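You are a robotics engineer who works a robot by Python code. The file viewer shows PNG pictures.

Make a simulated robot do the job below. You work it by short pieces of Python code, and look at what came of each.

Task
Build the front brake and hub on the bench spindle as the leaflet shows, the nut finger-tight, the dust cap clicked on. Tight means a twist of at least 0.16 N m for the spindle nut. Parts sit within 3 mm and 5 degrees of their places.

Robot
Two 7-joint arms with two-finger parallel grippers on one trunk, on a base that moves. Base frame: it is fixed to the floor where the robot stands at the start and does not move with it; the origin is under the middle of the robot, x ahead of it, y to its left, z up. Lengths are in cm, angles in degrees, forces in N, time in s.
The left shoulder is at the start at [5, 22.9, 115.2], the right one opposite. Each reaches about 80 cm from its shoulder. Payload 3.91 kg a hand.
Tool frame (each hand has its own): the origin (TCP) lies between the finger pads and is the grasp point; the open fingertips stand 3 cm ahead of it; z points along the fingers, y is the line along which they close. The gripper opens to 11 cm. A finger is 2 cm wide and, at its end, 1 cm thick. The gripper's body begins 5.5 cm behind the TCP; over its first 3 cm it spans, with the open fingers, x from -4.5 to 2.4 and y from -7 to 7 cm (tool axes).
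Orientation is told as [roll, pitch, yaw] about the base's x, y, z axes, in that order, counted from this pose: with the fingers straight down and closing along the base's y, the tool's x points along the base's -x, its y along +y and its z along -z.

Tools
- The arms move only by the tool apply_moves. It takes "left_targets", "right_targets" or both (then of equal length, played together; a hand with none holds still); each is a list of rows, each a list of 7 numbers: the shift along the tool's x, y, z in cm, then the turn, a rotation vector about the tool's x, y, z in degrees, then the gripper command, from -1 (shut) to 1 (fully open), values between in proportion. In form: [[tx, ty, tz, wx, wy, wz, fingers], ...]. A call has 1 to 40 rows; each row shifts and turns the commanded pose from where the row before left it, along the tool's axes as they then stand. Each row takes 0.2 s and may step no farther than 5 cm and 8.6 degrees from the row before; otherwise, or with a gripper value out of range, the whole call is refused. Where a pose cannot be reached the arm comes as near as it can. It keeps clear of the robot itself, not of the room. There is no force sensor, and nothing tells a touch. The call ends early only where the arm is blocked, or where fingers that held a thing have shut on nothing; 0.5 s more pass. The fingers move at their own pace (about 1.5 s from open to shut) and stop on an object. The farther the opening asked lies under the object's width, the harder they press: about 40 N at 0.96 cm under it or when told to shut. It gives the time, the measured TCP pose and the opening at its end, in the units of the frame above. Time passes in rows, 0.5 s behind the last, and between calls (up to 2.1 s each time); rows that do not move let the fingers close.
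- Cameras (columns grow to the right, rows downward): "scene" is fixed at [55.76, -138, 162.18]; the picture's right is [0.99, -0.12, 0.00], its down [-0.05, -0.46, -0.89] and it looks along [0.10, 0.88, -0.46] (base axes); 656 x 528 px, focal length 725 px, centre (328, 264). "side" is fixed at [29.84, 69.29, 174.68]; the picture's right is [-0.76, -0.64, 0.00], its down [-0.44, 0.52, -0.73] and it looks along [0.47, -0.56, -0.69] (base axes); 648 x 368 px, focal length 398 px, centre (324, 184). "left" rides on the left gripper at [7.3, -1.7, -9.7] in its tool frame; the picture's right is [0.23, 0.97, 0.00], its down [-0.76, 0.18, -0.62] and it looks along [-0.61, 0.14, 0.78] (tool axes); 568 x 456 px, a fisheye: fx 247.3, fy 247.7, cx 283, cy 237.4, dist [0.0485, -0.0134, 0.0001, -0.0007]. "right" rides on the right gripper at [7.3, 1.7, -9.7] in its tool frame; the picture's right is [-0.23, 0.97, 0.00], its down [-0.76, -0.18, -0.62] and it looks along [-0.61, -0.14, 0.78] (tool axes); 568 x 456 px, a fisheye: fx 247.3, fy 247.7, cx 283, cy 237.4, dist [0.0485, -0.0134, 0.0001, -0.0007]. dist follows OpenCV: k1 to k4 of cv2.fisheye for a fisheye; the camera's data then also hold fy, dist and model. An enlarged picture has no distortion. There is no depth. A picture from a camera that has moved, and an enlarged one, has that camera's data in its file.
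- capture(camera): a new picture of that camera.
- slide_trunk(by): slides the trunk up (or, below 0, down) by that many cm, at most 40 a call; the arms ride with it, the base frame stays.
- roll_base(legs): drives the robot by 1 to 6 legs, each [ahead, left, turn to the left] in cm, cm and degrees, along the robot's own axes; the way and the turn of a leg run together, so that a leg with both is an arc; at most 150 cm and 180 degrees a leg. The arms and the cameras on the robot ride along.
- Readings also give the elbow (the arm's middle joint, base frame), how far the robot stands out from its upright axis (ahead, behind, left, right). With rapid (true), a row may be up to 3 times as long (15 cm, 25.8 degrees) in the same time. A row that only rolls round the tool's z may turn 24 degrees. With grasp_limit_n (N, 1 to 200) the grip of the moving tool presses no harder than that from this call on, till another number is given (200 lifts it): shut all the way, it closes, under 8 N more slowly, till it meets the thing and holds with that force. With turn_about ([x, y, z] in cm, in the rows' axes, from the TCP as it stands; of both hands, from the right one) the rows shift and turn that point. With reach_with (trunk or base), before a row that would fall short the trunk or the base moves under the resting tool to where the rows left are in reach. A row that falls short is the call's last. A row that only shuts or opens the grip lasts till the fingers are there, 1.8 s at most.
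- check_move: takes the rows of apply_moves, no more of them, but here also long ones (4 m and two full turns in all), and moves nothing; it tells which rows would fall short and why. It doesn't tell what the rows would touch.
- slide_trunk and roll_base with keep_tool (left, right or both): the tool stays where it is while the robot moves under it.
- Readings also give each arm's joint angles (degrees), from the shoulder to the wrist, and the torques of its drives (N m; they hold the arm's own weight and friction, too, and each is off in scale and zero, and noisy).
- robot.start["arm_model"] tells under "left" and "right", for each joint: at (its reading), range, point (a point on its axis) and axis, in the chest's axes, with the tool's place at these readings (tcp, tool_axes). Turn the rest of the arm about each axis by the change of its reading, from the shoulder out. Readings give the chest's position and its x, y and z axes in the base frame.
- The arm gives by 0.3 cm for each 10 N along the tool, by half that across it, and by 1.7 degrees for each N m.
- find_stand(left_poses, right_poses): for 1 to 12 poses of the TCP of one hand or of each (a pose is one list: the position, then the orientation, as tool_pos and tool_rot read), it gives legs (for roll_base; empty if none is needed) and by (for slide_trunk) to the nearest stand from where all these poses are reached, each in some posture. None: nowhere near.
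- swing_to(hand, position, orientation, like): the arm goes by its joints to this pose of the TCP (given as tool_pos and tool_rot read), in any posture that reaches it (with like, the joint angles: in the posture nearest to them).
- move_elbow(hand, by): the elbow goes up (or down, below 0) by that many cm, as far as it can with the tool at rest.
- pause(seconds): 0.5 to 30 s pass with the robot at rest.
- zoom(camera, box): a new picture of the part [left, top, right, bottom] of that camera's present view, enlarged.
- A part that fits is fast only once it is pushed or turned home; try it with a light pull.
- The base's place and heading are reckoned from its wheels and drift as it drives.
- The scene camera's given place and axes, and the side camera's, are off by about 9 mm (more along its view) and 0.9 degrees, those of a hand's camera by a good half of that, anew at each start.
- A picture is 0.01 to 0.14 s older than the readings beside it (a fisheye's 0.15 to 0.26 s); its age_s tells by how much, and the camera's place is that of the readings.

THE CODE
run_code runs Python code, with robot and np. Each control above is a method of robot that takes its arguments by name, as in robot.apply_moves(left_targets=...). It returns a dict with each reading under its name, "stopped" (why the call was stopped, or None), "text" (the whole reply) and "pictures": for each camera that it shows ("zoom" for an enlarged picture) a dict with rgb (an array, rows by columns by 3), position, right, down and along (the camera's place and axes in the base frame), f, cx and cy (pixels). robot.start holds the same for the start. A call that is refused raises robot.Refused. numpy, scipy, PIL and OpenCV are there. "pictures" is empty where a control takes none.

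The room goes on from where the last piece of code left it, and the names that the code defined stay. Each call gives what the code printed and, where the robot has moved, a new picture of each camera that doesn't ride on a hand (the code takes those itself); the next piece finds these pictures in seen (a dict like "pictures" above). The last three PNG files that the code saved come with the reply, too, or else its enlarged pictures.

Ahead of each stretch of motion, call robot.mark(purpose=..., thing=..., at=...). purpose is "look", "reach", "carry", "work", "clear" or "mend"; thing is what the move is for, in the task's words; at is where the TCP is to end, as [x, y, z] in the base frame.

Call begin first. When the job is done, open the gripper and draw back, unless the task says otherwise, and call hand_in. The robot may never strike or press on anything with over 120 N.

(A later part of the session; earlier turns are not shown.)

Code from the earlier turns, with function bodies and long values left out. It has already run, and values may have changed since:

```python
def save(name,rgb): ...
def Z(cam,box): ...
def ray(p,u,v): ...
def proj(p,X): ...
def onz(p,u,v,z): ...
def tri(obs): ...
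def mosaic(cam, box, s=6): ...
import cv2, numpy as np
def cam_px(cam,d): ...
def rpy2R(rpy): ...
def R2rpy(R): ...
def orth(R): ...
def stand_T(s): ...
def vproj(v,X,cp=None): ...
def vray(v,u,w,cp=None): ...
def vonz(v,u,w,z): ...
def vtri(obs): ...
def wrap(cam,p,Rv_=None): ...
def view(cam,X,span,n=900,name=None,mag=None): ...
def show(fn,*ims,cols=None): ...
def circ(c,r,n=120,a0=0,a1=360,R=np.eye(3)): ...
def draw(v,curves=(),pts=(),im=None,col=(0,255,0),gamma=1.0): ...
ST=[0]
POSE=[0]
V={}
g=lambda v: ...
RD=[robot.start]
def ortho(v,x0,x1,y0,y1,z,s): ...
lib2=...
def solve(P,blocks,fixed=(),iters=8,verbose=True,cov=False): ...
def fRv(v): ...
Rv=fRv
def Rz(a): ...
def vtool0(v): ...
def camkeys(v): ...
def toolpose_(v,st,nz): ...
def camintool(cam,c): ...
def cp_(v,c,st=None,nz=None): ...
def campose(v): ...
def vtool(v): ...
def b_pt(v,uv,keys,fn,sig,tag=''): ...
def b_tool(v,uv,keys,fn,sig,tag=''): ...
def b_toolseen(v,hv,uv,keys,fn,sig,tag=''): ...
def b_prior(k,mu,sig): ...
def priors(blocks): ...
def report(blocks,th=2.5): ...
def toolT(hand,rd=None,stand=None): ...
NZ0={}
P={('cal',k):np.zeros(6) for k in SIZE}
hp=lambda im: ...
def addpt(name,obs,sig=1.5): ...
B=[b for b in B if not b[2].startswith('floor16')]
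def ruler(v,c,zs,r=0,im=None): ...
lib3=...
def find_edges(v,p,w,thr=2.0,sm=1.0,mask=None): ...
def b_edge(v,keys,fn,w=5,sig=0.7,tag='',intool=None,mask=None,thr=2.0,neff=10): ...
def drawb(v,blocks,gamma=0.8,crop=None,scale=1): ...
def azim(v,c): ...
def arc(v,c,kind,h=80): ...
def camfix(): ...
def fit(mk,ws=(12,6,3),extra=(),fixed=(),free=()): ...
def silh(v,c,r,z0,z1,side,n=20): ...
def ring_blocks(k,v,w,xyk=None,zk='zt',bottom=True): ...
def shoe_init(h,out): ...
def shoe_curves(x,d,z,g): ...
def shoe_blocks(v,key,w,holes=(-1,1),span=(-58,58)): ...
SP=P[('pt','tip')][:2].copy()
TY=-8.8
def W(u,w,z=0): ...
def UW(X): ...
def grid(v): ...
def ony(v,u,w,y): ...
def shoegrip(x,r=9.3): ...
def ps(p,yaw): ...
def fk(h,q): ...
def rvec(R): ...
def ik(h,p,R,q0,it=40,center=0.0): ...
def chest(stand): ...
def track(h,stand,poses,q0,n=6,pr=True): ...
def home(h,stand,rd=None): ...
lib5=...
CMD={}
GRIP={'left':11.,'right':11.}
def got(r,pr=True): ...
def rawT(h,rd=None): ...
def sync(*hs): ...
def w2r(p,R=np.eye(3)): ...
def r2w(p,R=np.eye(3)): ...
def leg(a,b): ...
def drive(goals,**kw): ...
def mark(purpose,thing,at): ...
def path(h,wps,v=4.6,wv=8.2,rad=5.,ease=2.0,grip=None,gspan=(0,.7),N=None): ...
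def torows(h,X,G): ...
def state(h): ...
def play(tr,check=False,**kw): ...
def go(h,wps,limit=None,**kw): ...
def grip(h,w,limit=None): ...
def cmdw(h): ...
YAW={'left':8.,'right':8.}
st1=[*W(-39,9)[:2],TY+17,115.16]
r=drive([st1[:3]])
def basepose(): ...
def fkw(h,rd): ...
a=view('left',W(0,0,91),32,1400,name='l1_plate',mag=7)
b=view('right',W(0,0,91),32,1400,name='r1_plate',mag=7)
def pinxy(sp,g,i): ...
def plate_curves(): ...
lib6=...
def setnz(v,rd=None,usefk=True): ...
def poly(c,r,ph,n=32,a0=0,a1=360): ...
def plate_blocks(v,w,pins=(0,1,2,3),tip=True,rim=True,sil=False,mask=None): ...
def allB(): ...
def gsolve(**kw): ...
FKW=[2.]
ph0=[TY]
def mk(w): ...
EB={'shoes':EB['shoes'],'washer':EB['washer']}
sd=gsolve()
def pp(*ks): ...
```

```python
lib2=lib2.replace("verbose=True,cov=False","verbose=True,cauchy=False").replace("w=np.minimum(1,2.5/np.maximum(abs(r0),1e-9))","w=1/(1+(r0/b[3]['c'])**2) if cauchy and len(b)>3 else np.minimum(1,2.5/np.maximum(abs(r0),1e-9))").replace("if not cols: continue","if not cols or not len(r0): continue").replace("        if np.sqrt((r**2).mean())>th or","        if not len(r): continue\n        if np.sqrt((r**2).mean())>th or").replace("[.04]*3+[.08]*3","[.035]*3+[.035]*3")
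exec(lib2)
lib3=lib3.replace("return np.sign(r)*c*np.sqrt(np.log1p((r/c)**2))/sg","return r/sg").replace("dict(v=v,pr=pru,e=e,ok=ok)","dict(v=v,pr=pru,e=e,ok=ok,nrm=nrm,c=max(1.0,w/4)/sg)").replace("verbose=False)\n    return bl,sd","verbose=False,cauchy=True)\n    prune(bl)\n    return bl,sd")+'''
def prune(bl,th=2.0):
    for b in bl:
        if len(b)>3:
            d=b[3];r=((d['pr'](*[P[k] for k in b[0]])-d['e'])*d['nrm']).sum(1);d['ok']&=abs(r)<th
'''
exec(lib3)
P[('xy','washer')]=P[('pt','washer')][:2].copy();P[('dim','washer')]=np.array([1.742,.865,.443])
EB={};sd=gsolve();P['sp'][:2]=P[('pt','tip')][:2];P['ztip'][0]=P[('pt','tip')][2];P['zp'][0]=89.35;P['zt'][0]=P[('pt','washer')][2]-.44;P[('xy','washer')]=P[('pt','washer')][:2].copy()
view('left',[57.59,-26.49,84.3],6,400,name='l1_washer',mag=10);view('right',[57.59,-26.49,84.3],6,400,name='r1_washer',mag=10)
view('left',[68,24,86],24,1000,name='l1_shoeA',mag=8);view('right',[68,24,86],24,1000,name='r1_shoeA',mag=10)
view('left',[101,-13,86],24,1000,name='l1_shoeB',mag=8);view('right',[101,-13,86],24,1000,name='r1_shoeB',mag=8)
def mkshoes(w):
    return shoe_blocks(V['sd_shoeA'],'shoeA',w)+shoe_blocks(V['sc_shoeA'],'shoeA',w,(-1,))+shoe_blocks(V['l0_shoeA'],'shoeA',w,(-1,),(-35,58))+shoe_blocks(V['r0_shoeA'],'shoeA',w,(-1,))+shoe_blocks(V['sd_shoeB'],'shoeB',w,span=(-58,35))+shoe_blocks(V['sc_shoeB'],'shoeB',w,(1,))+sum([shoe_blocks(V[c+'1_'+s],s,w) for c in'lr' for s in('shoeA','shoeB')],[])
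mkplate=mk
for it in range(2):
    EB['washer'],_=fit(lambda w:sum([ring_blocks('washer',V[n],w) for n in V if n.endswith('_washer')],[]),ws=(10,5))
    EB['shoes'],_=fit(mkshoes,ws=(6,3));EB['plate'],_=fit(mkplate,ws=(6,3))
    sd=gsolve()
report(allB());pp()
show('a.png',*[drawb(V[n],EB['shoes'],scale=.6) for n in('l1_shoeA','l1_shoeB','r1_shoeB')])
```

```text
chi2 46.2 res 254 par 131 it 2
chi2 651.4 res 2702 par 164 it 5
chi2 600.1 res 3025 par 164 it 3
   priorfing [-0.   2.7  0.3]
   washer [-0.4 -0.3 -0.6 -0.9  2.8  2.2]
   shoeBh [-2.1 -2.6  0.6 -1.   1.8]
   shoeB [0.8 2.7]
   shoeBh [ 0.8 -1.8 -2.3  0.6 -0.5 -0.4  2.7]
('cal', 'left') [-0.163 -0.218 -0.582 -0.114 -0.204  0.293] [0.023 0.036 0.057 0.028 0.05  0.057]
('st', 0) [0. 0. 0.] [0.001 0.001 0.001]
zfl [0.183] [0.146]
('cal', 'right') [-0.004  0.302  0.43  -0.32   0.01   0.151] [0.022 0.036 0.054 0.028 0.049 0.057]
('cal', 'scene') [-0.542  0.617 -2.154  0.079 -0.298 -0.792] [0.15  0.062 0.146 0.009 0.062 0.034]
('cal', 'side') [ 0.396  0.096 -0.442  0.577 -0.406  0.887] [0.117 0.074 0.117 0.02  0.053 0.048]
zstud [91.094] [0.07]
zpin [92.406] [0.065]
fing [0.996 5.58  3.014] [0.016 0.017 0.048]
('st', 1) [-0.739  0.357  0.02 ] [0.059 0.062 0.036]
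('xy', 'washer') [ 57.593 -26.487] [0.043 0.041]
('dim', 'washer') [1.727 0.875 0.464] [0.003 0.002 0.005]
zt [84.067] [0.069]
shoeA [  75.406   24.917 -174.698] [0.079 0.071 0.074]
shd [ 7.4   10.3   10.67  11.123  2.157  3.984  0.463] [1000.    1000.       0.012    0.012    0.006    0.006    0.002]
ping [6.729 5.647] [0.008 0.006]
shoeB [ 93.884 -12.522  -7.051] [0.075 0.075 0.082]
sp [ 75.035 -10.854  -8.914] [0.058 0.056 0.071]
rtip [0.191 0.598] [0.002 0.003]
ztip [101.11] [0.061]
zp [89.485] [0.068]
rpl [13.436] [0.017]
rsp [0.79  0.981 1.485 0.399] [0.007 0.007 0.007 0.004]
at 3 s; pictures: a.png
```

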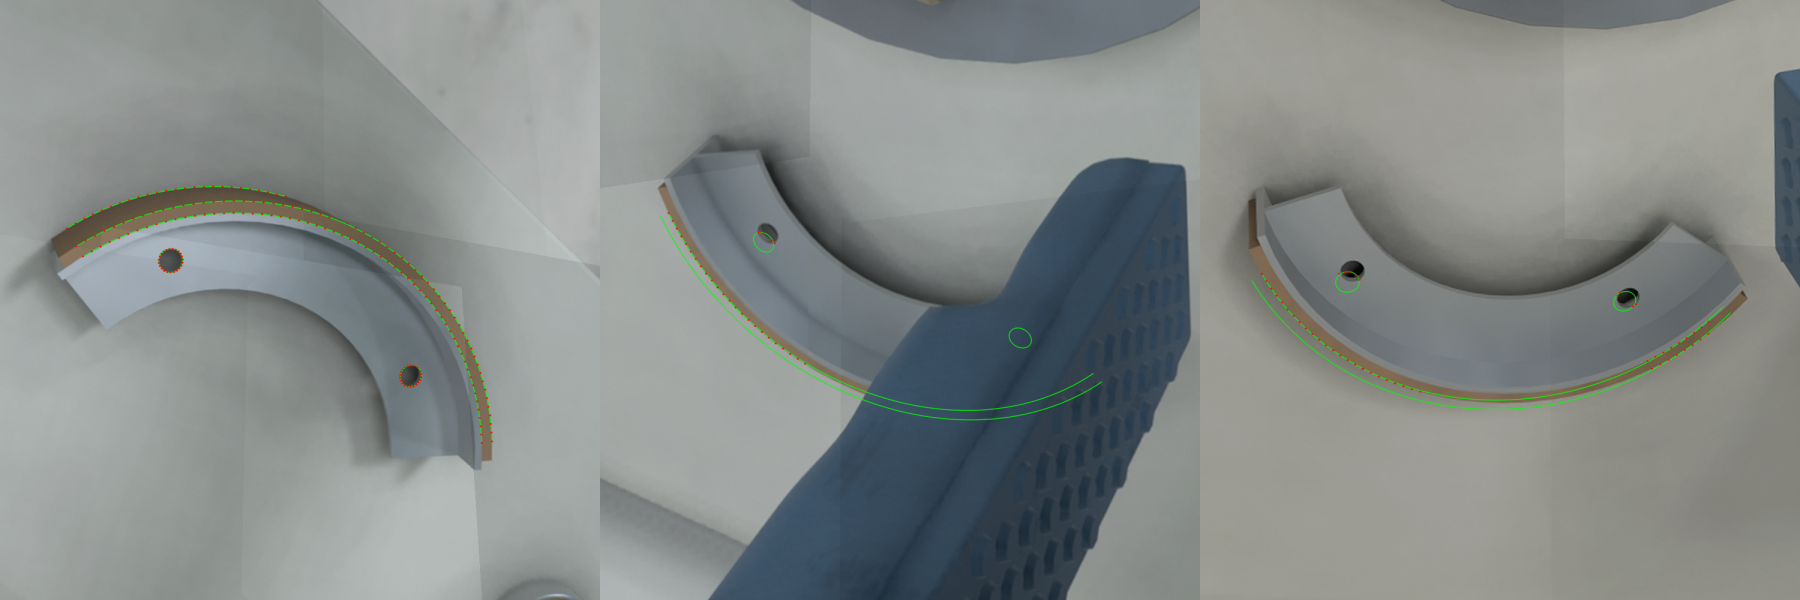

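```python
EB.pop('shoes');B.append(b_prior('ping',[6.741,5.657],[.004,.004]));sd=gsolve()
v=V['r1_shoeB'];zw=P['zt'][0]+2.15
P['shoeB']=shoe_init([vonz(v,152/.6,270/.6,zw),vonz(v,427.5/.6,297.5/.6,zw)],[1,0]);print(P['shoeB'])
for it in range(2):
    EB['shoes'],_=fit(mkshoes,ws=(4,3),fixed=['ping','zt'])
    EB['washer'],_=fit(lambda w:sum([ring_blocks('washer',V[n],w) for n in V if n.endswith('_washer')],[]),ws=(8,5))
    EB['plate'],_=fit(mkplate,ws=(4,3))
    sd=gsolve()
report(allB());pp()
show('a.png',*[drawb(V[n],EB['shoes'],scale=.6) for n in('sc_shoeB','l1_shoeB','r1_shoeB')])
zt=P['zt'][0];gA=shoegrip(P['shoeA'],9.25)+[0,0,zt+3.5];yA=P['shoeA'][2]+270
t={'left':path('left',[[*(gA+[0,0,14]),yA],[*(gA+[0,0,5]),yA]],grip=6.5)};play(t,check=True)
```

```text
chi2 365.7 res 1713 par 151 it 2
[ 93.648 -12.202  -8.945]
chi2 478.4 res 3301 par 164 it 4
chi2 475.4 res 3568 par 164 it 2
   priorfing [-0.   2.8  0.2]
('cal', 'left') [-0.143 -0.204 -0.584 -0.077 -0.236  0.291] [0.022 0.036 0.056 0.027 0.05  0.057]
('st', 0) [0. 0. 0.] [0.001 0.001 0.001]
zfl [0.086] [0.103]
('cal', 'right') [-0.002  0.321  0.398 -0.291 -0.034  0.143] [0.021 0.036 0.053 0.028 0.049 0.057]
('cal', 'scene') [-0.417  0.672 -2.354  0.07  -0.338 -0.724] [0.147 0.059 0.081 0.008 0.061 0.033]
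('cal', 'side') [ 0.183  0.067 -0.368  0.52  -0.31   0.818] [0.102 0.07  0.082 0.016 0.052 0.048]
zstud [90.975] [0.065]
zpin [92.349] [0.059]
fing [0.997 5.585 3.009] [0.016 0.017 0.048]
('st', 1) [-0.729  0.352  0.06 ] [0.044 0.062 0.036]
ping [6.741 5.653] [0.003 0.003]
('xy', 'washer') [ 57.58  -26.517] [0.037 0.04 ]
('dim', 'washer') [1.735 0.872 0.453] [0.002 0.002 0.005]
zt [83.985] [0.06]
sp [ 75.058 -10.883  -8.895] [0.04  0.055 0.071]
rtip [0.191 0.6  ] [0.002 0.003]
ztip [101.052] [0.059]
zp [89.368] [0.062]
rpl [13.476] [0.011]
rsp [0.79  0.982 1.486 0.4  ] [0.007 0.007 0.007 0.004]
shoeA [  75.42    24.938 -174.703] [0.066 0.059 0.073]
shd [ 7.4   10.3   10.689 11.144  2.15   3.992  0.463] [1000.    1000.       0.005    0.005    0.005    0.005    0.002]
shoeB [ 93.673 -12.19   -8.692] [0.046 0.075 0.075]
15 rows: every row is in reach
at 3 s; pictures: scene, side, a.png
```

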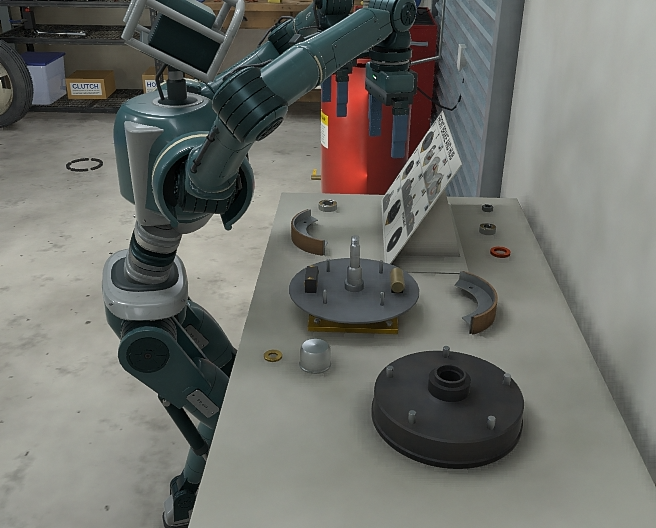

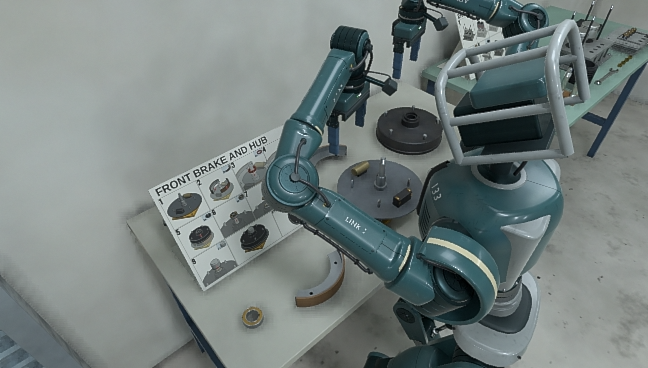

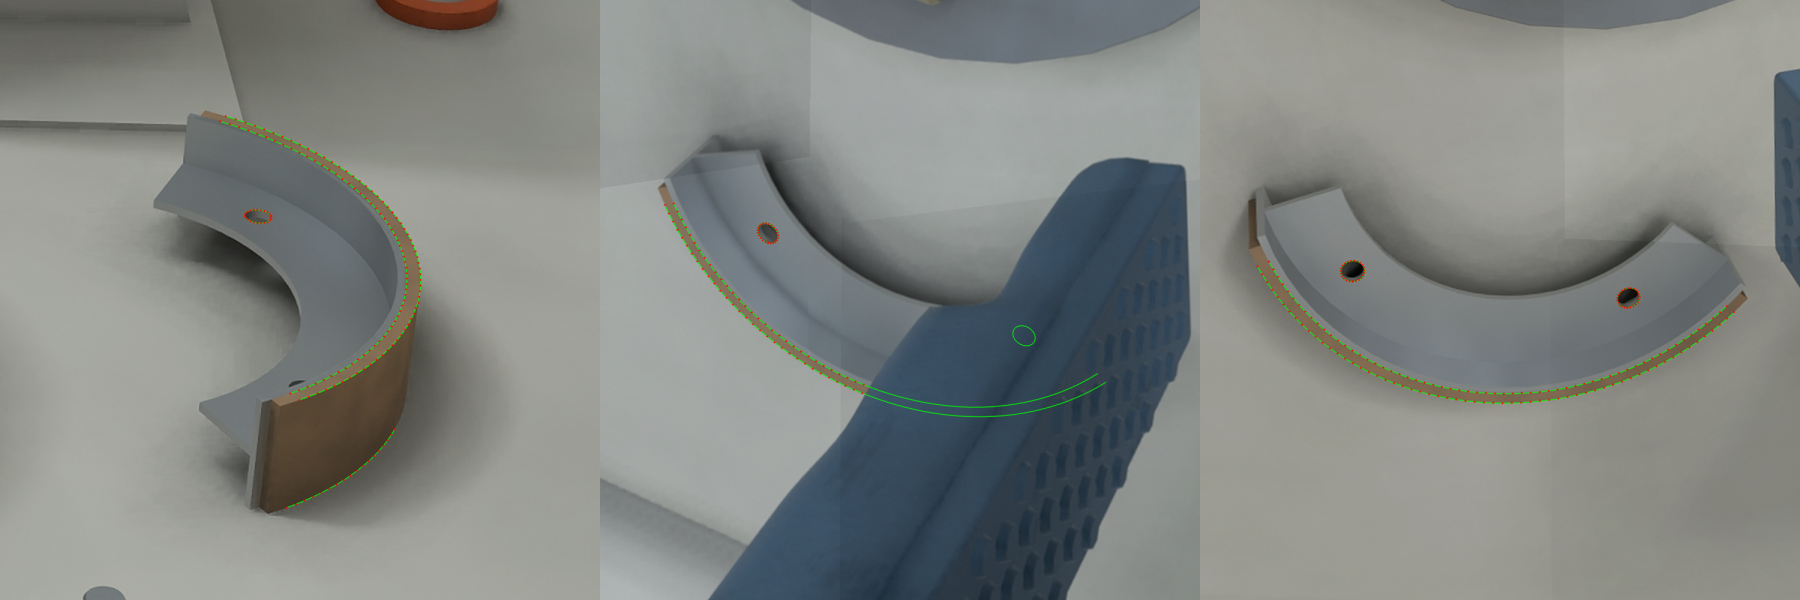

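```python
B=[b for b in B if b[2]!='priorfing']+[b_prior('fing',[1,5.55,3],[.1,.05,.05])]
def sync(*hs):
    for h in hs or('left','right'):
        (p,R),(q,Q)=rawT(h),fkw(h,RD[-1]);CMD[h]=(p/3+2*q/3,orth(R+2*Q))
sync()
mark('reach','brake shoe',gA)
r=go('left',[[*(gA+[0,0,14]),yA],[*(gA+[0,0,5]),yA]],grip=6.5)
def poses(h,v):
    for n,(p,R) in(('read',rawT(h)),('cam',vtool0(v)),('fk',fkw(h,RD[-1]))): print(n,(p-CMD[h][0]).round(2),rvec(R@CMD[h][1].T).round(2),end=' | ')
    print()
v=view('left',gA+[1,0,-1.5],26,1200,name='l2_shoeA');poses('left',v);setnz(v)
v2=view('left',W(0,0,93),30,900,name='l2_plate',mag=7)
show('a.png',draw(v,shoe_curves(P['shoeA'],P['shd'],P['zt'][0],P['ping'])));show('b.png',draw(v2,plate_curves()))
```

```text
15 rows: every row is in reach
left at [66.3  24.05 92.47] [-0.1  0.1 95.5] off cmd [ 0.09 -0.03 -0.01] [-0.09 -0.11  0.16] w 6.37 q [107.4, 45.2, -116.9, 134.5, -91.1, 71.2, -6.9] tq [11.2, -2.08, 4.65, 0.92, 0.0, 0.1, 0.0] chest z 115.2
read [ 0.09 -0.03 -0.01] [-0.09 -0.11  0.16] | cam [0.14 0.05 0.08] [-0.09  0.   -0.03] | fk [0.03 0.12 0.1 ] [-0.11  0.07  0.02] |
at 6 s; pictures: scene, side, a.png, b.png
```

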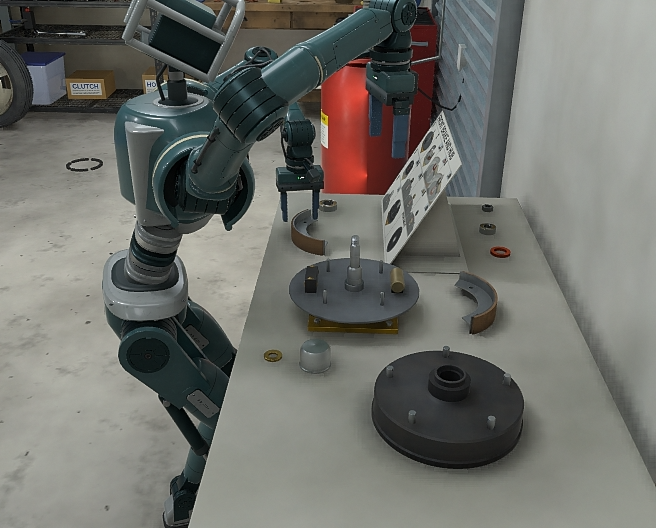

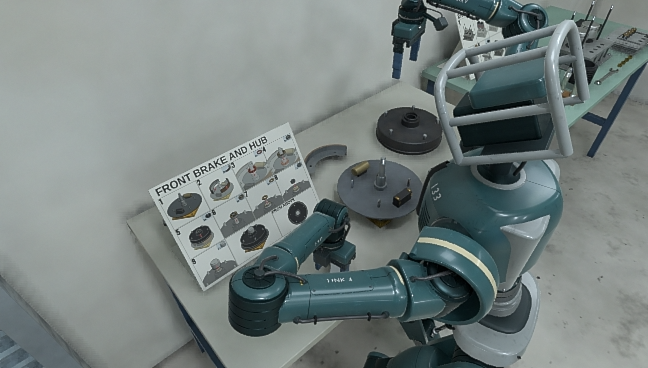

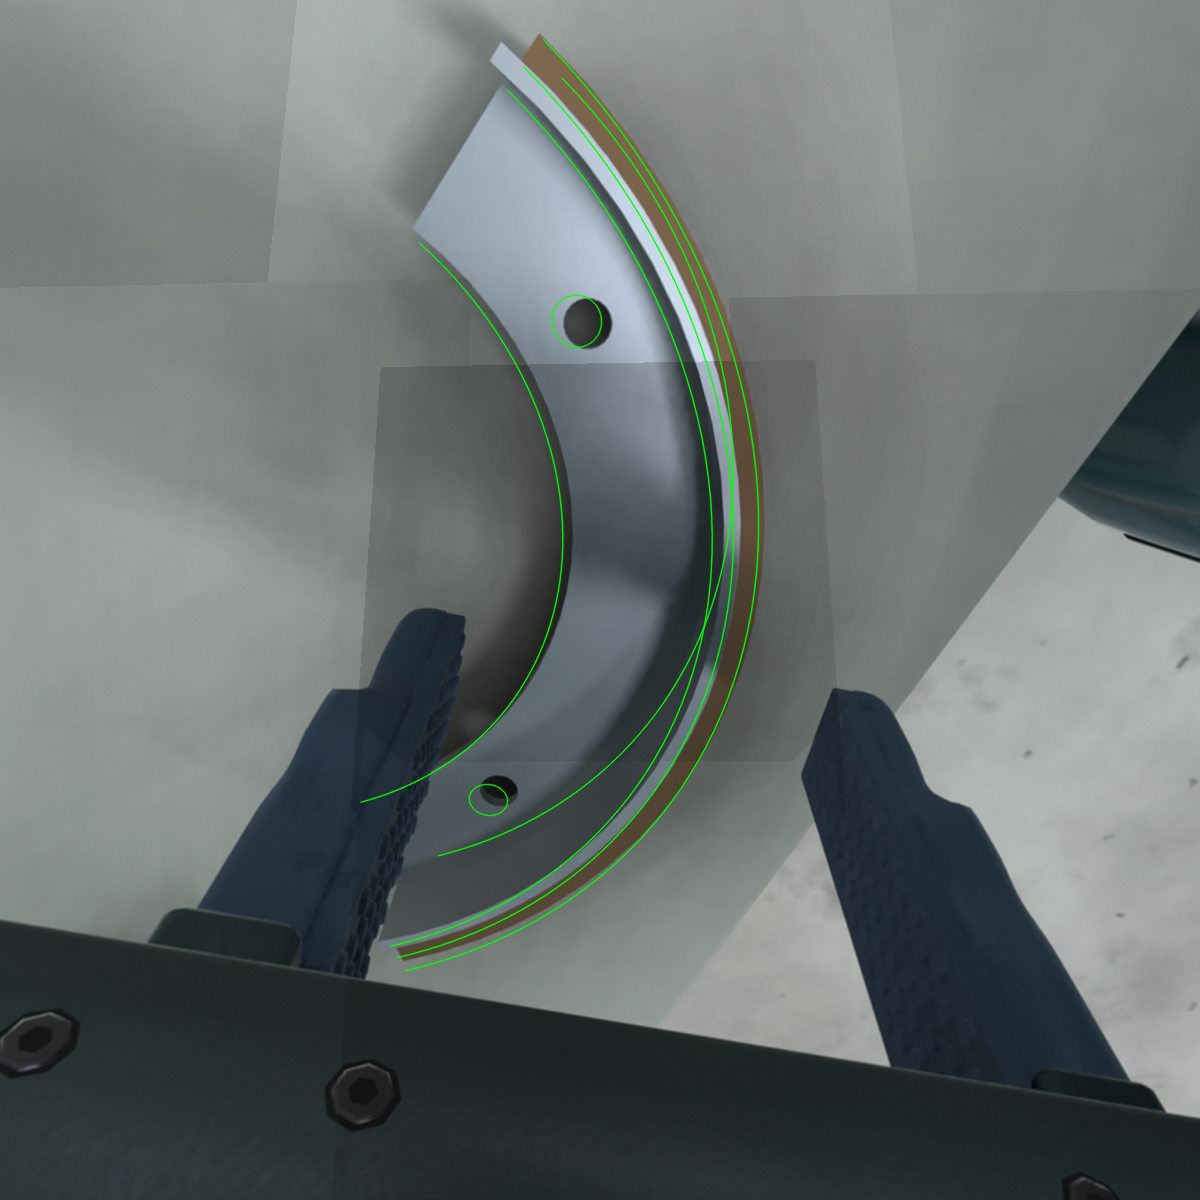

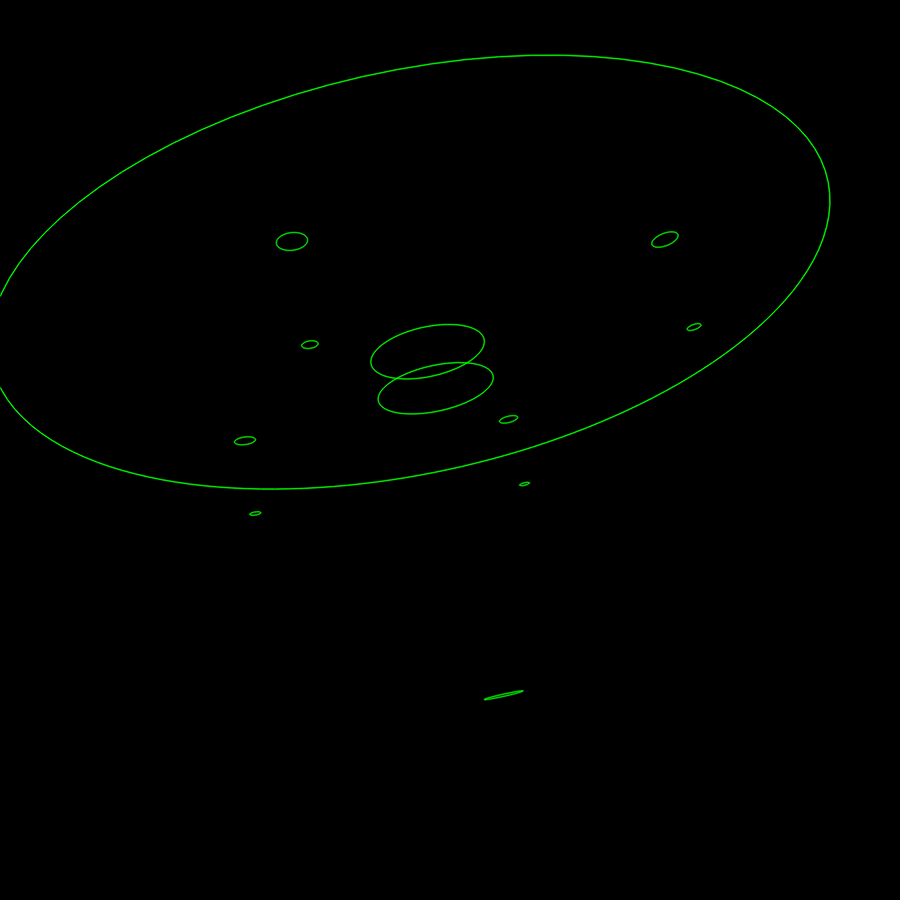

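```python
def addview(name,mk,clicks=(),ws=(14,7,3),nzsig=.4):
    v=V[name];k=camkeys(v)[2];fx=[q for q in P if q!=k];pr=[b_prior(k,NZ0[k],[nzsig]*3+[.4]*3)]
    if clicks: solve(P,[b_pt(v,uv,[],lambda X=X:X,1.5) for X,uv in clicks]+pr,fixed=fx,verbose=False)
    bl,_=fit(mk,ws=ws,extra=pr,fixed=fx,free=[k]);print(name,'shift',(P[k]-NZ0[k]).round(2),'edges',[int(b[3]['ok'].sum()) for b in bl if len(b)>3]);EB[name]=bl;return bl
def hole(x,s,z=None): return np.array([x[0],x[1],P['zt'][0]+2.15])+Rz(x[2])@[6.741,s*5.657,0]
v=V['l2_shoeA']
addview('l2_shoeA',lambda w:shoe_blocks(v,'shoeA',w),[(hole(P['shoeA'],1),(587.5,323.5)),(hole(P['shoeA'],-1),(498,791))],ws=(6,3))
sd=gsolve();report(allB());pp(('cal','left'),('cal','right'),('st',1),'sp','shoeA','zt','fing')
print([(k,(P[k]-NZ0[k]).round(2)) for k in NZ0])
def fingers(hv,w):
    p,R=vtool(hv);cur=[]
    for s in(-1,1):
        for x in(-1,1): cur.append(p+np.array([[x,s*w/2,-3],[x,s*w/2,3],[x,s*(w/2+1),3],[x,s*(w/2+1),1]])@R.T)
    return cur
a=view('scene',gA+[0,0,4],14,1000,name='sc_f2',mag=10)
show('a.png',drawb(v,EB['l2_shoeA'])[:1000,300:950],draw(a,fingers(v,6.4)))
```

```text
l2_shoeA shift [ 0.22 -0.03  0.49 -0.07  0.07  0.  ] edges [60, 60, 24, 24]
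chi2 511.0 res 3742 par 170 it 3
('cal', 'left') [-0.165 -0.203 -0.701 -0.075 -0.162  0.197] [0.019 0.036 0.05  0.027 0.043 0.047]
('cal', 'right') [-0.023  0.334  0.341 -0.287  0.034  0.051] [0.02  0.036 0.052 0.028 0.043 0.047]
('st', 1) [-0.706  0.439  0.056] [0.044 0.053 0.034]
sp [ 75.025 -10.818  -8.779] [0.038 0.051 0.059]
shoeA [  75.312   25.023 -174.59 ] [0.054 0.054 0.062]
zt [84.003] [0.059]
fing [1.003 5.627 3.01 ] [0.016 0.018 0.048]
[(('nz', 'left', 0), array([-0.03,  0.03, -0.03,  0.03,  0.01, -0.02])), (('nz', 'right', 0), array([ 0.03, -0.03, -0.06,  0.01,  0.02,  0.  ])), (('nz', 'left', 1), array([-0.04,  0.02, -0.04, -0.02, -0.01,  0.01])), (('nz', 'right', 1), array([-0.  , -0.03,  0.05, -0.01, -0.02, -0.  ])), (('nz', 'left', 2), array([ 0.04,  0.01,  0.4 ,  0.01, -0.01,  0.01]))]
at 6 s; pictures: a.png
```

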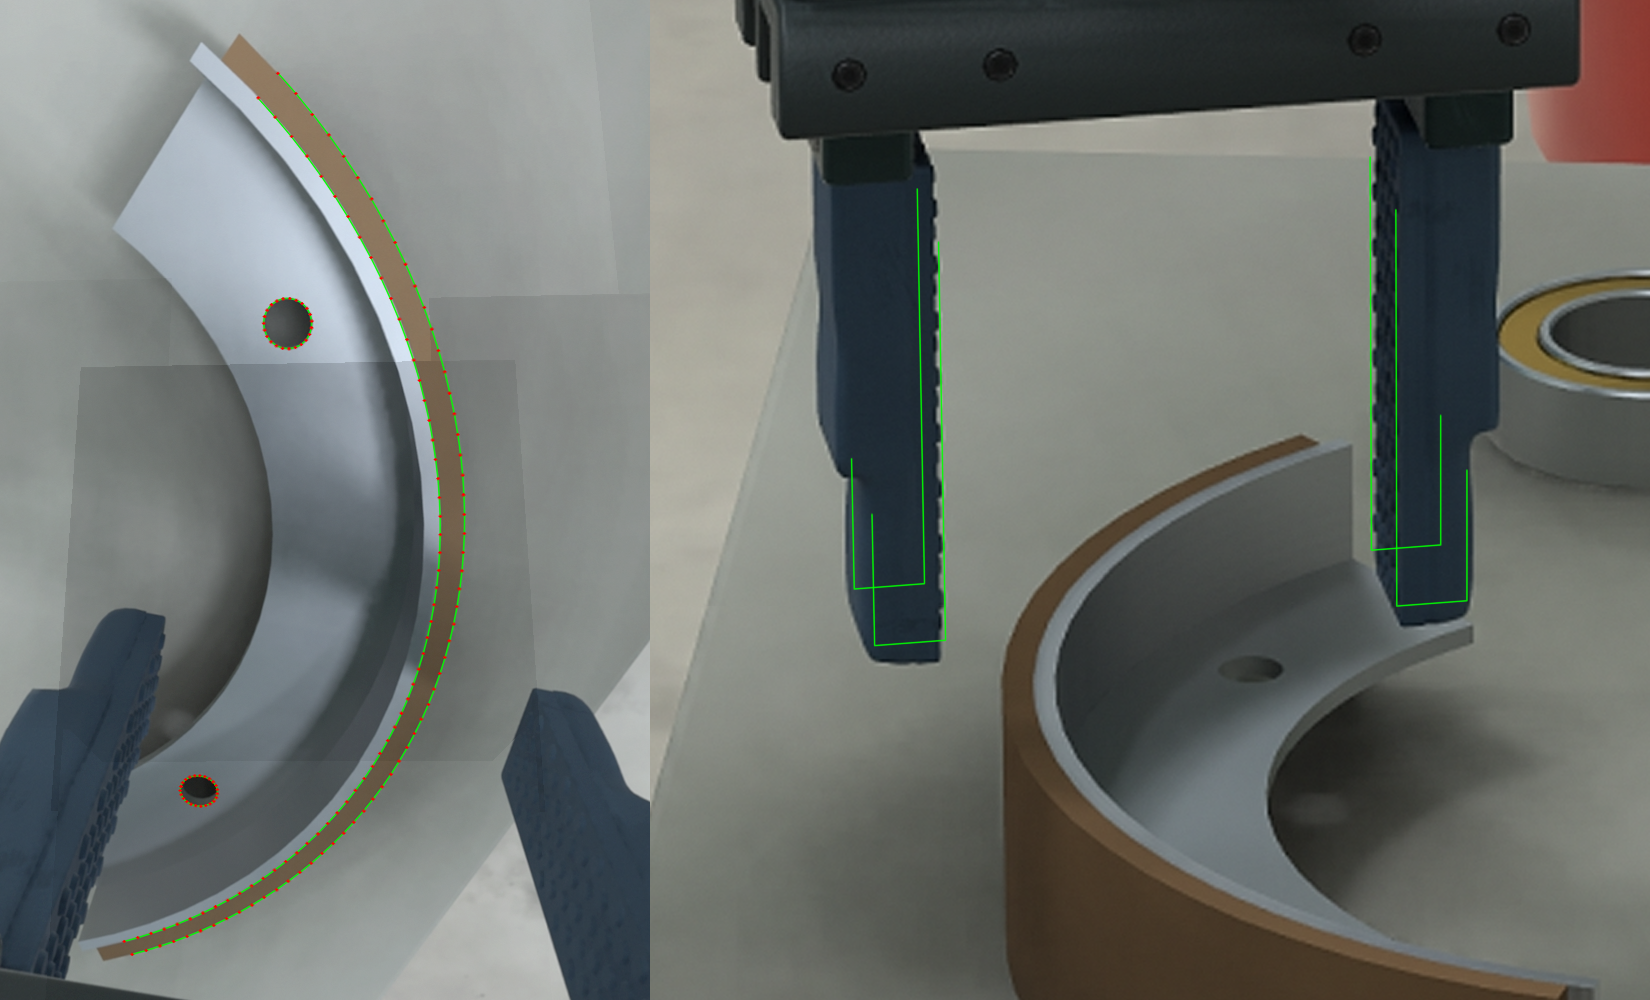

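```python
EB.pop('l2_shoeA');sd=gsolve();old=V['l2_shoeA'];P[('nz','left',2)]=NZ0[('nz','left',2)].copy()
v=view('left',gA+[1,0,-1.5],26,1200,name='l2_shoeA');poses('left',v);print(old['pos0'],v['pos0'])
show('a.png',draw(old,shoe_curves(P['shoeA'],P['shd'],P['zt'][0],P['ping']))[:1000,300:950],draw(v,shoe_curves(P['shoeA'],P['shd'],P['zt'][0],P['ping']))[:1000,300:950])
```

```text
chi2 467.1 res 3568 par 164 it 2
read [ 0.09 -0.03 -0.01] [-0.09 -0.11  0.16] | cam [0.14 0.05 0.08] [-0.09  0.   -0.03] | fk [0.03 0.12 0.1 ] [-0.11  0.07  0.02] | 
[ 69.47  16.69 102.28] [ 69.47  16.69 102.28]
at 6 s; pictures: a.png
```

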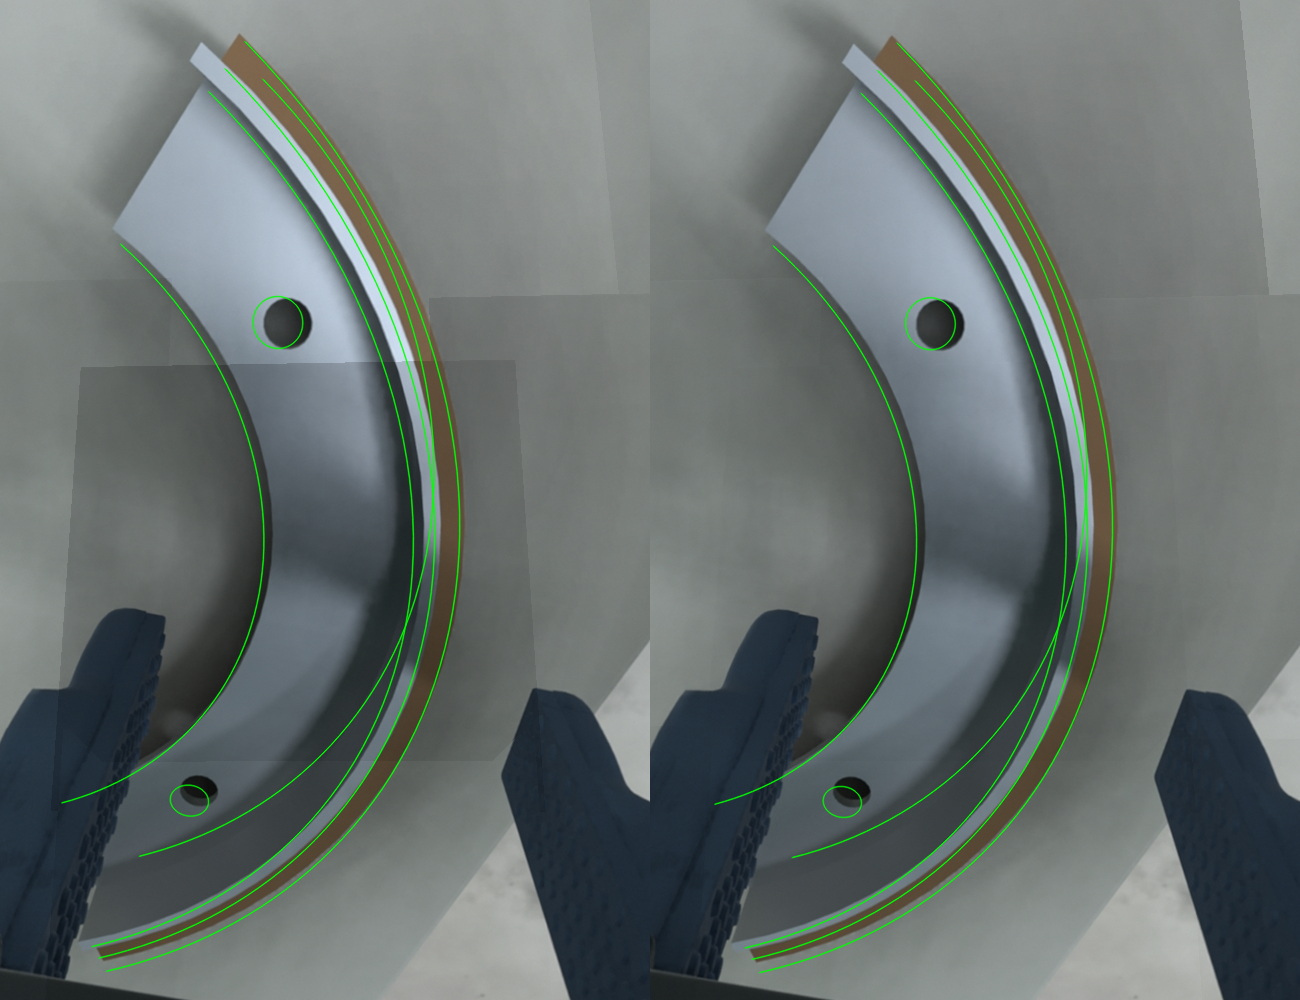

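```python
NZS={('nz','left',2):[.05,.05,1,.1,.1,.1]}
lib2=lib2.replace("[.035]*3+[.035]*3","NZS.get(k,[.035]*6)");exec(lib2)
lib5=lib5.replace("gspan=(0,.7),N=None)","gspan=(0,.7),N=None,tail=True)").replace("    s=np.cumsum(sp)/sp.sum()\n","    if tail: sp=np.r_[sp,sp[-1]*.15,0];n+=2\n    s=np.cumsum(sp)/sp.sum()\n")
src=lib5[lib5.index('def path'):lib5.index('def torows')];exec(src)
v=V['l2_shoeA']
addview('l2_shoeA',lambda w:shoe_blocks(v,'shoeA',w),[(hole(P['shoeA'],1),(590,324.5)),(hole(P['shoeA'],-1),(501,792))],ws=(6,3))
sd=gsolve();report(allB());pp(('cal','left'),('st',1),'sp','shoeA','zt','fing');print(P[('nz','left',2)]-NZ0[('nz','left',2)])
CMD['left']=(CMD['left'][0]+[.05,.04,.03],CMD['left'][1])
gA=shoegrip(P['shoeA'],9.25)+[0,0,P['zt'][0]+3.5];yA=P['shoeA'][2]+270
r=go('left',[[*gA,yA]],v=3,tail=False)
r=grip('left',0,limit=40)
```

```text
l2_shoeA shift [ 0.19 -0.02  0.48 -0.02  0.1   0.  ] edges [60, 60, 24, 24]
chi2 476.3 res 3742 par 170 it 2
('cal', 'left') [-0.161 -0.212 -0.668 -0.075 -0.178  0.221] [0.02  0.036 0.052 0.027 0.045 0.05 ]
('st', 1) [-0.72   0.412  0.055] [0.044 0.055 0.035]
sp [ 75.016 -10.834  -8.805] [0.039 0.052 0.062]
shoeA [  75.322   24.991 -174.613] [0.057 0.055 0.065]
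zt [84.031] [0.06]
fing [1.002 5.623 3.013] [0.016 0.018 0.048]
[ 0.074 -0.008  0.469 -0.004 -0.015  0.009]
4 rows: every row is in reach
left at [66.24 24.07 87.42] [-0.1  0.1 95.4] off cmd [ 0.12 -0.05 -0.11] [-0.09 -0.11 -0.03] w 6.37 q [100.2, 43.5, -120.8, 132.6, -101.0, 67.5, -4.3] tq [11.47, -1.1, 4.4, 2.14, -0.01, 0.09, 0.02] chest z 115.2
left at [66.28 24.07 87.43] [-0.1  0.1 95.4] off cmd [ 0.16 -0.05 -0.1 ] [-0.09 -0.11 -0.03] w 3.9 q [100.2, 43.5, -120.7, 132.5, -100.9, 67.5, -4.3] tq [10.82, -2.02, 4.57, 1.52, 0.13, 0.21, -0.04] chest z 115.2
at 8 s; pictures: scene, side
```

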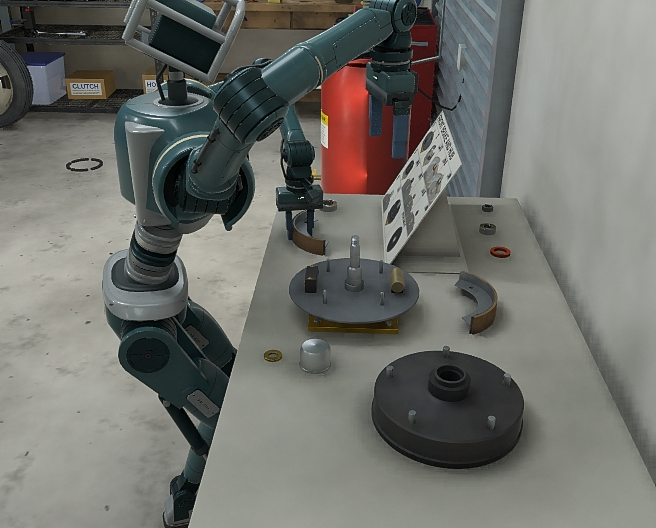

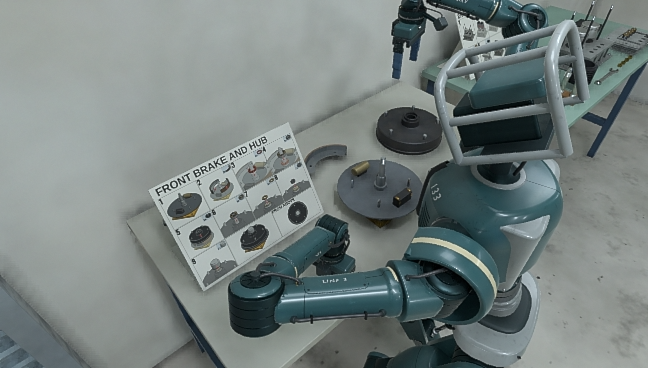

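```python
SP=P['sp'][:2].copy();TY=P['sp'][2];zp=P['zp'][0]
tA=W(0,9.25,zp+3.45)
mark('carry','brake shoe',tA)
r=go('left',[[*gA[:2],zp+9.5,yA-8],[*tA[:2],zp+9.5,TY],[*tA[:2],zp+6.3,TY]],rad=[5,3])
v=view('left',tA+[0,-2,0],27,1300,name='l3');setnz(v);poses('left',v)
def held_shoe_curves(hv,x):
    p,R=vtool(hv);return [p+(x[:3]+c@(Rv(x[3:])@RS[hv['cam']]).T)@R.T for c in shoe_curves([-9.25,0,0],P['shd'],-2.15,P['ping'])]
RS={'left':np.array([[0,1,0],[1,0,0],[0,0,-1.]])}
P['hA']=np.array([0,0,1.3,0,0,0.])
show('a.png',draw(v,plate_curves()+held_shoe_curves(v,P['hA'])))
a=view('scene',tA+[0,-2,1],24,1200,name='sc3',mag=8);b=view('side',tA+[0,-2,1],24,1000,name='sd3',mag=10)
show('b.png',draw(a,held_shoe_curves(v,P['hA']))[200:1000])
```

```text
19 rows: every row is in reach
left at [76.36 -1.71 95.8 ] [ 0.  -0.2 -8.8] off cmd [-0.07 -0.01  0.09] [-0.03 -0.2  -0.04] w 3.9 q [99.0, -5.6, -99.7, 86.8, -80.5, 80.0, -106.8] tq [15.51, 0.22, 7.21, -0.19, 0.12, 0.16, 0.02] chest z 115.29
read [-0.07 -0.01  0.09] [-0.03 -0.2  -0.04] | cam [ 0.01 -0.05  0.28] [ 0.02 -0.31  0.1 ] | fk [ 0.04 -0.07  0.19] [-0.04 -0.17 -0.02] |
at 12 s; pictures: scene, side, a.png, b.png
```

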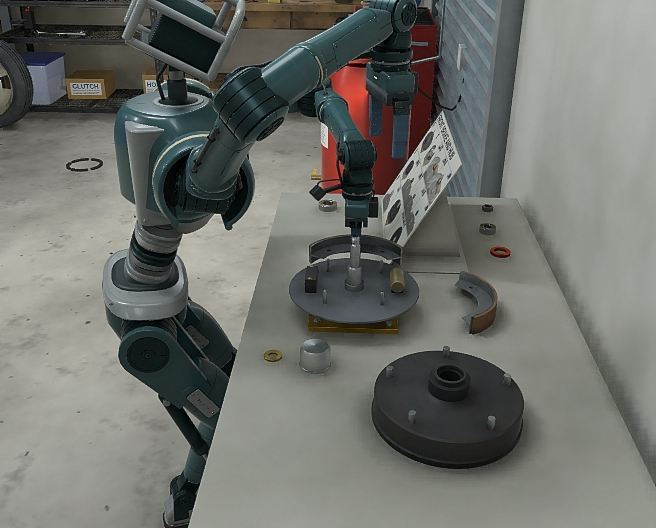

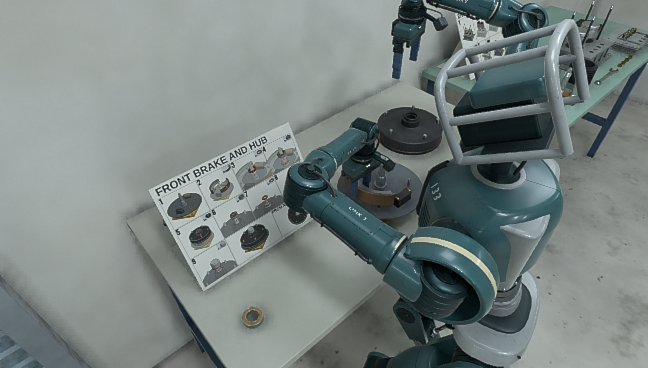

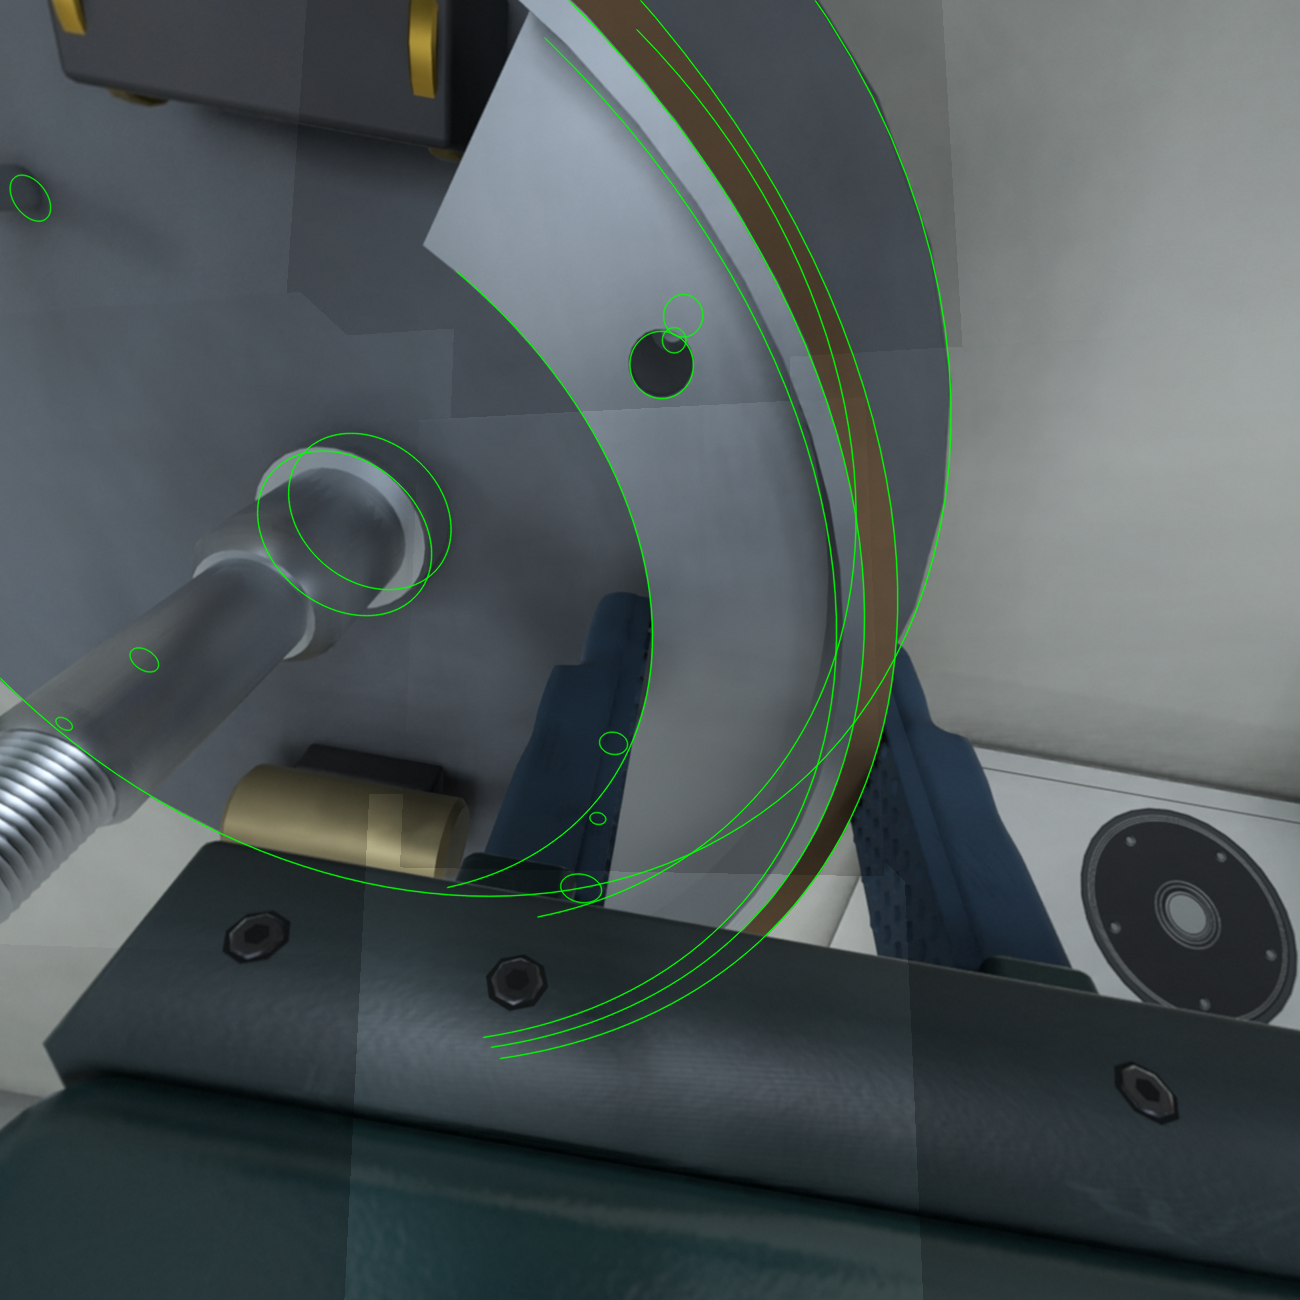

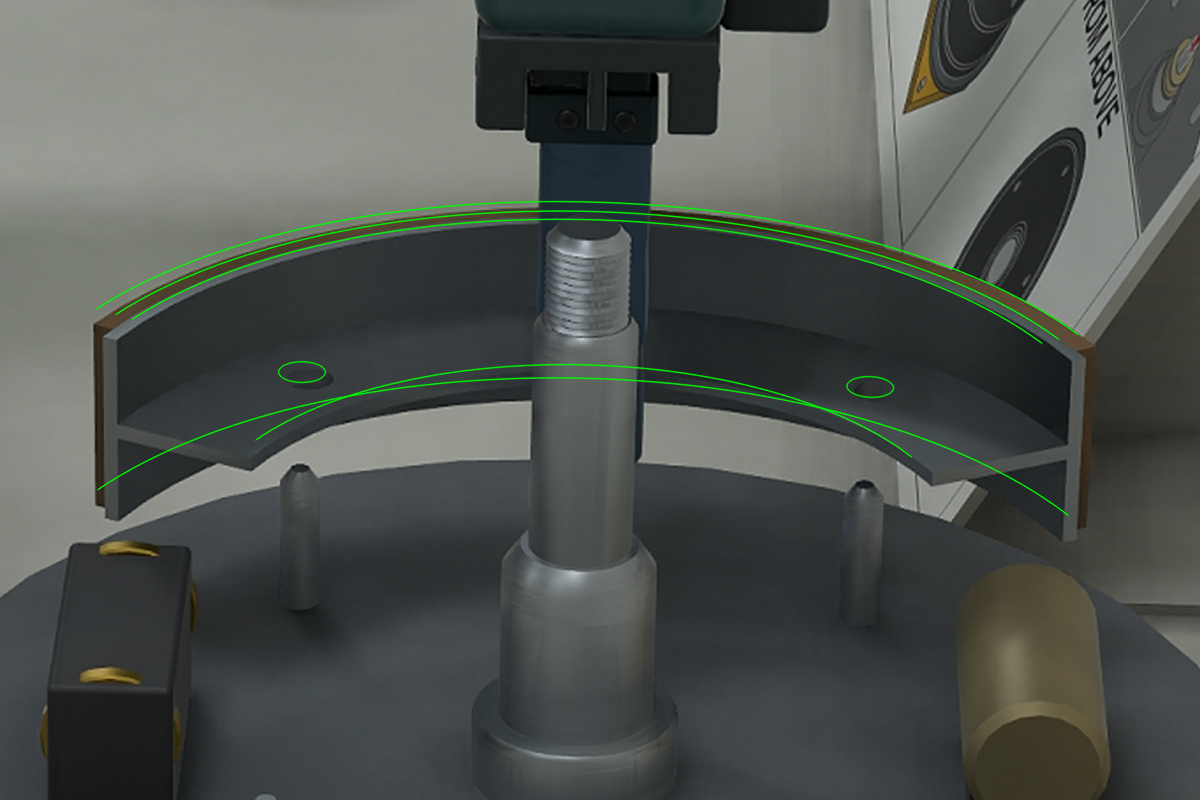

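```python
def held_shoe_blocks(v,hv,key,w,holes=(-1,1),span=(-58,58),web=False,mask=None):
    Rs=RS[hv['cam']];T=lambda x,c:x[:3]+c@(Rv(x[3:])@Rs).T;out=[]
    for ri in(2,3): out.append(b_edge(v,[key,'shd'],lambda x,d,ri=ri:T(x,circ([-9.25,0,d[5]-2.15],d[ri],60,*span)),w,intool=hv,tag=key,mask=mask))
    if web: out.append(b_edge(v,[key,'shd'],lambda x,d:T(x,circ([-9.25,0,d[4]-2.15],d[0],40,*web)),w,intool=hv,tag=key))
    for s in holes: out.append(b_edge(v,[key,'shd'],lambda x,d,s=s:T(x,circ([-9.25+6.741,s*5.657,d[4]-2.15],d[6],24)),w,intool=hv,tag=key+'h',thr=1.2))
    return out
v=V['l3'];v2=view('left',W(-2,-2,96),17,1100,name='l3b')
hA0=[b_prior('hA',[0,0,1.3,0,0,0],[.3,.1,.3,1,1,1])]
def mk3(w): return held_shoe_blocks(v,v,'hA',w,(1,),(-20,55),(0,58))+held_shoe_blocks(V['sc3'],v,'hA',w)+held_shoe_blocks(V['sd3'],v,'hA',w,())+plate_blocks(v,w,(),False,(85,135))+plate_blocks(v2,w,(2,),True,(220,290))
k=('nz','left',POSE[0])
for it in range(2):
    EB['l3'],_=fit(mk3,ws=(10,6,3),extra=hA0+[b_prior(k,NZ0[k],.1)],fixed=[q for q in P if q not in(k,'hA')],free=[k]);EB['l3']+=hA0
    sd=gsolve()
report(allB());pp(('cal','left'),('st',1),'sp','zt','zp','hA');print(P[k]-NZ0[k])
def shoe_off(hv,key,pins):
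    p,R=vtool(hv);x=P[key];Rw=R@Rv(x[3:])@RS[hv['cam']];o=[]
    for s,i in pins:
        hh=p+R@x[:3]+Rw@[-9.25+6.741,s*5.657,0];o.append(hh-pinxy(P['sp'],P['ping'],i)-[0,0,P['zp'][0]+2.15]);print('hole-pin',o[-1])
    print('tilt',Rw[:,2]*57.3);return np.array(o)
o=shoe_off(v,'hA',((1,0),(-1,1)))
show('a.png',drawb(v,EB['l3'],scale=.6),drawb(v2,EB['l3'],scale=.7));show('b.png',drawb(V['sc3'],EB['l3'])[300:900,50:1150],drawb(V['sd3'],EB['l3'],scale=.6))
```

```text
chi2 557.9 res 4224 par 182 it 6
chi2 554.7 res 4220 par 182 it 3
('cal', 'left') [-0.153 -0.202 -0.628 -0.048 -0.189  0.241] [0.019 0.035 0.05  0.025 0.042 0.048]
('st', 1) [-0.66   0.382  0.068] [0.04  0.053 0.034]
sp [ 75.034 -10.86   -8.837] [0.037 0.051 0.061]
zt [84.033] [0.057]
zp [89.42] [0.059]
hA [ 0.     0.018  1.344 -0.175 -0.161 -0.173] [0.023 0.017 0.057 0.095 0.042 0.072]
[ 0.122  0.014 -0.09  -0.001  0.053  0.039]
hole-pin [ 0.172 -0.05   2.855]
hole-pin [0.186 0.    2.919]
tilt [-0.346 -0.126 57.299]
at 12 s; pictures: a.png, b.png
```

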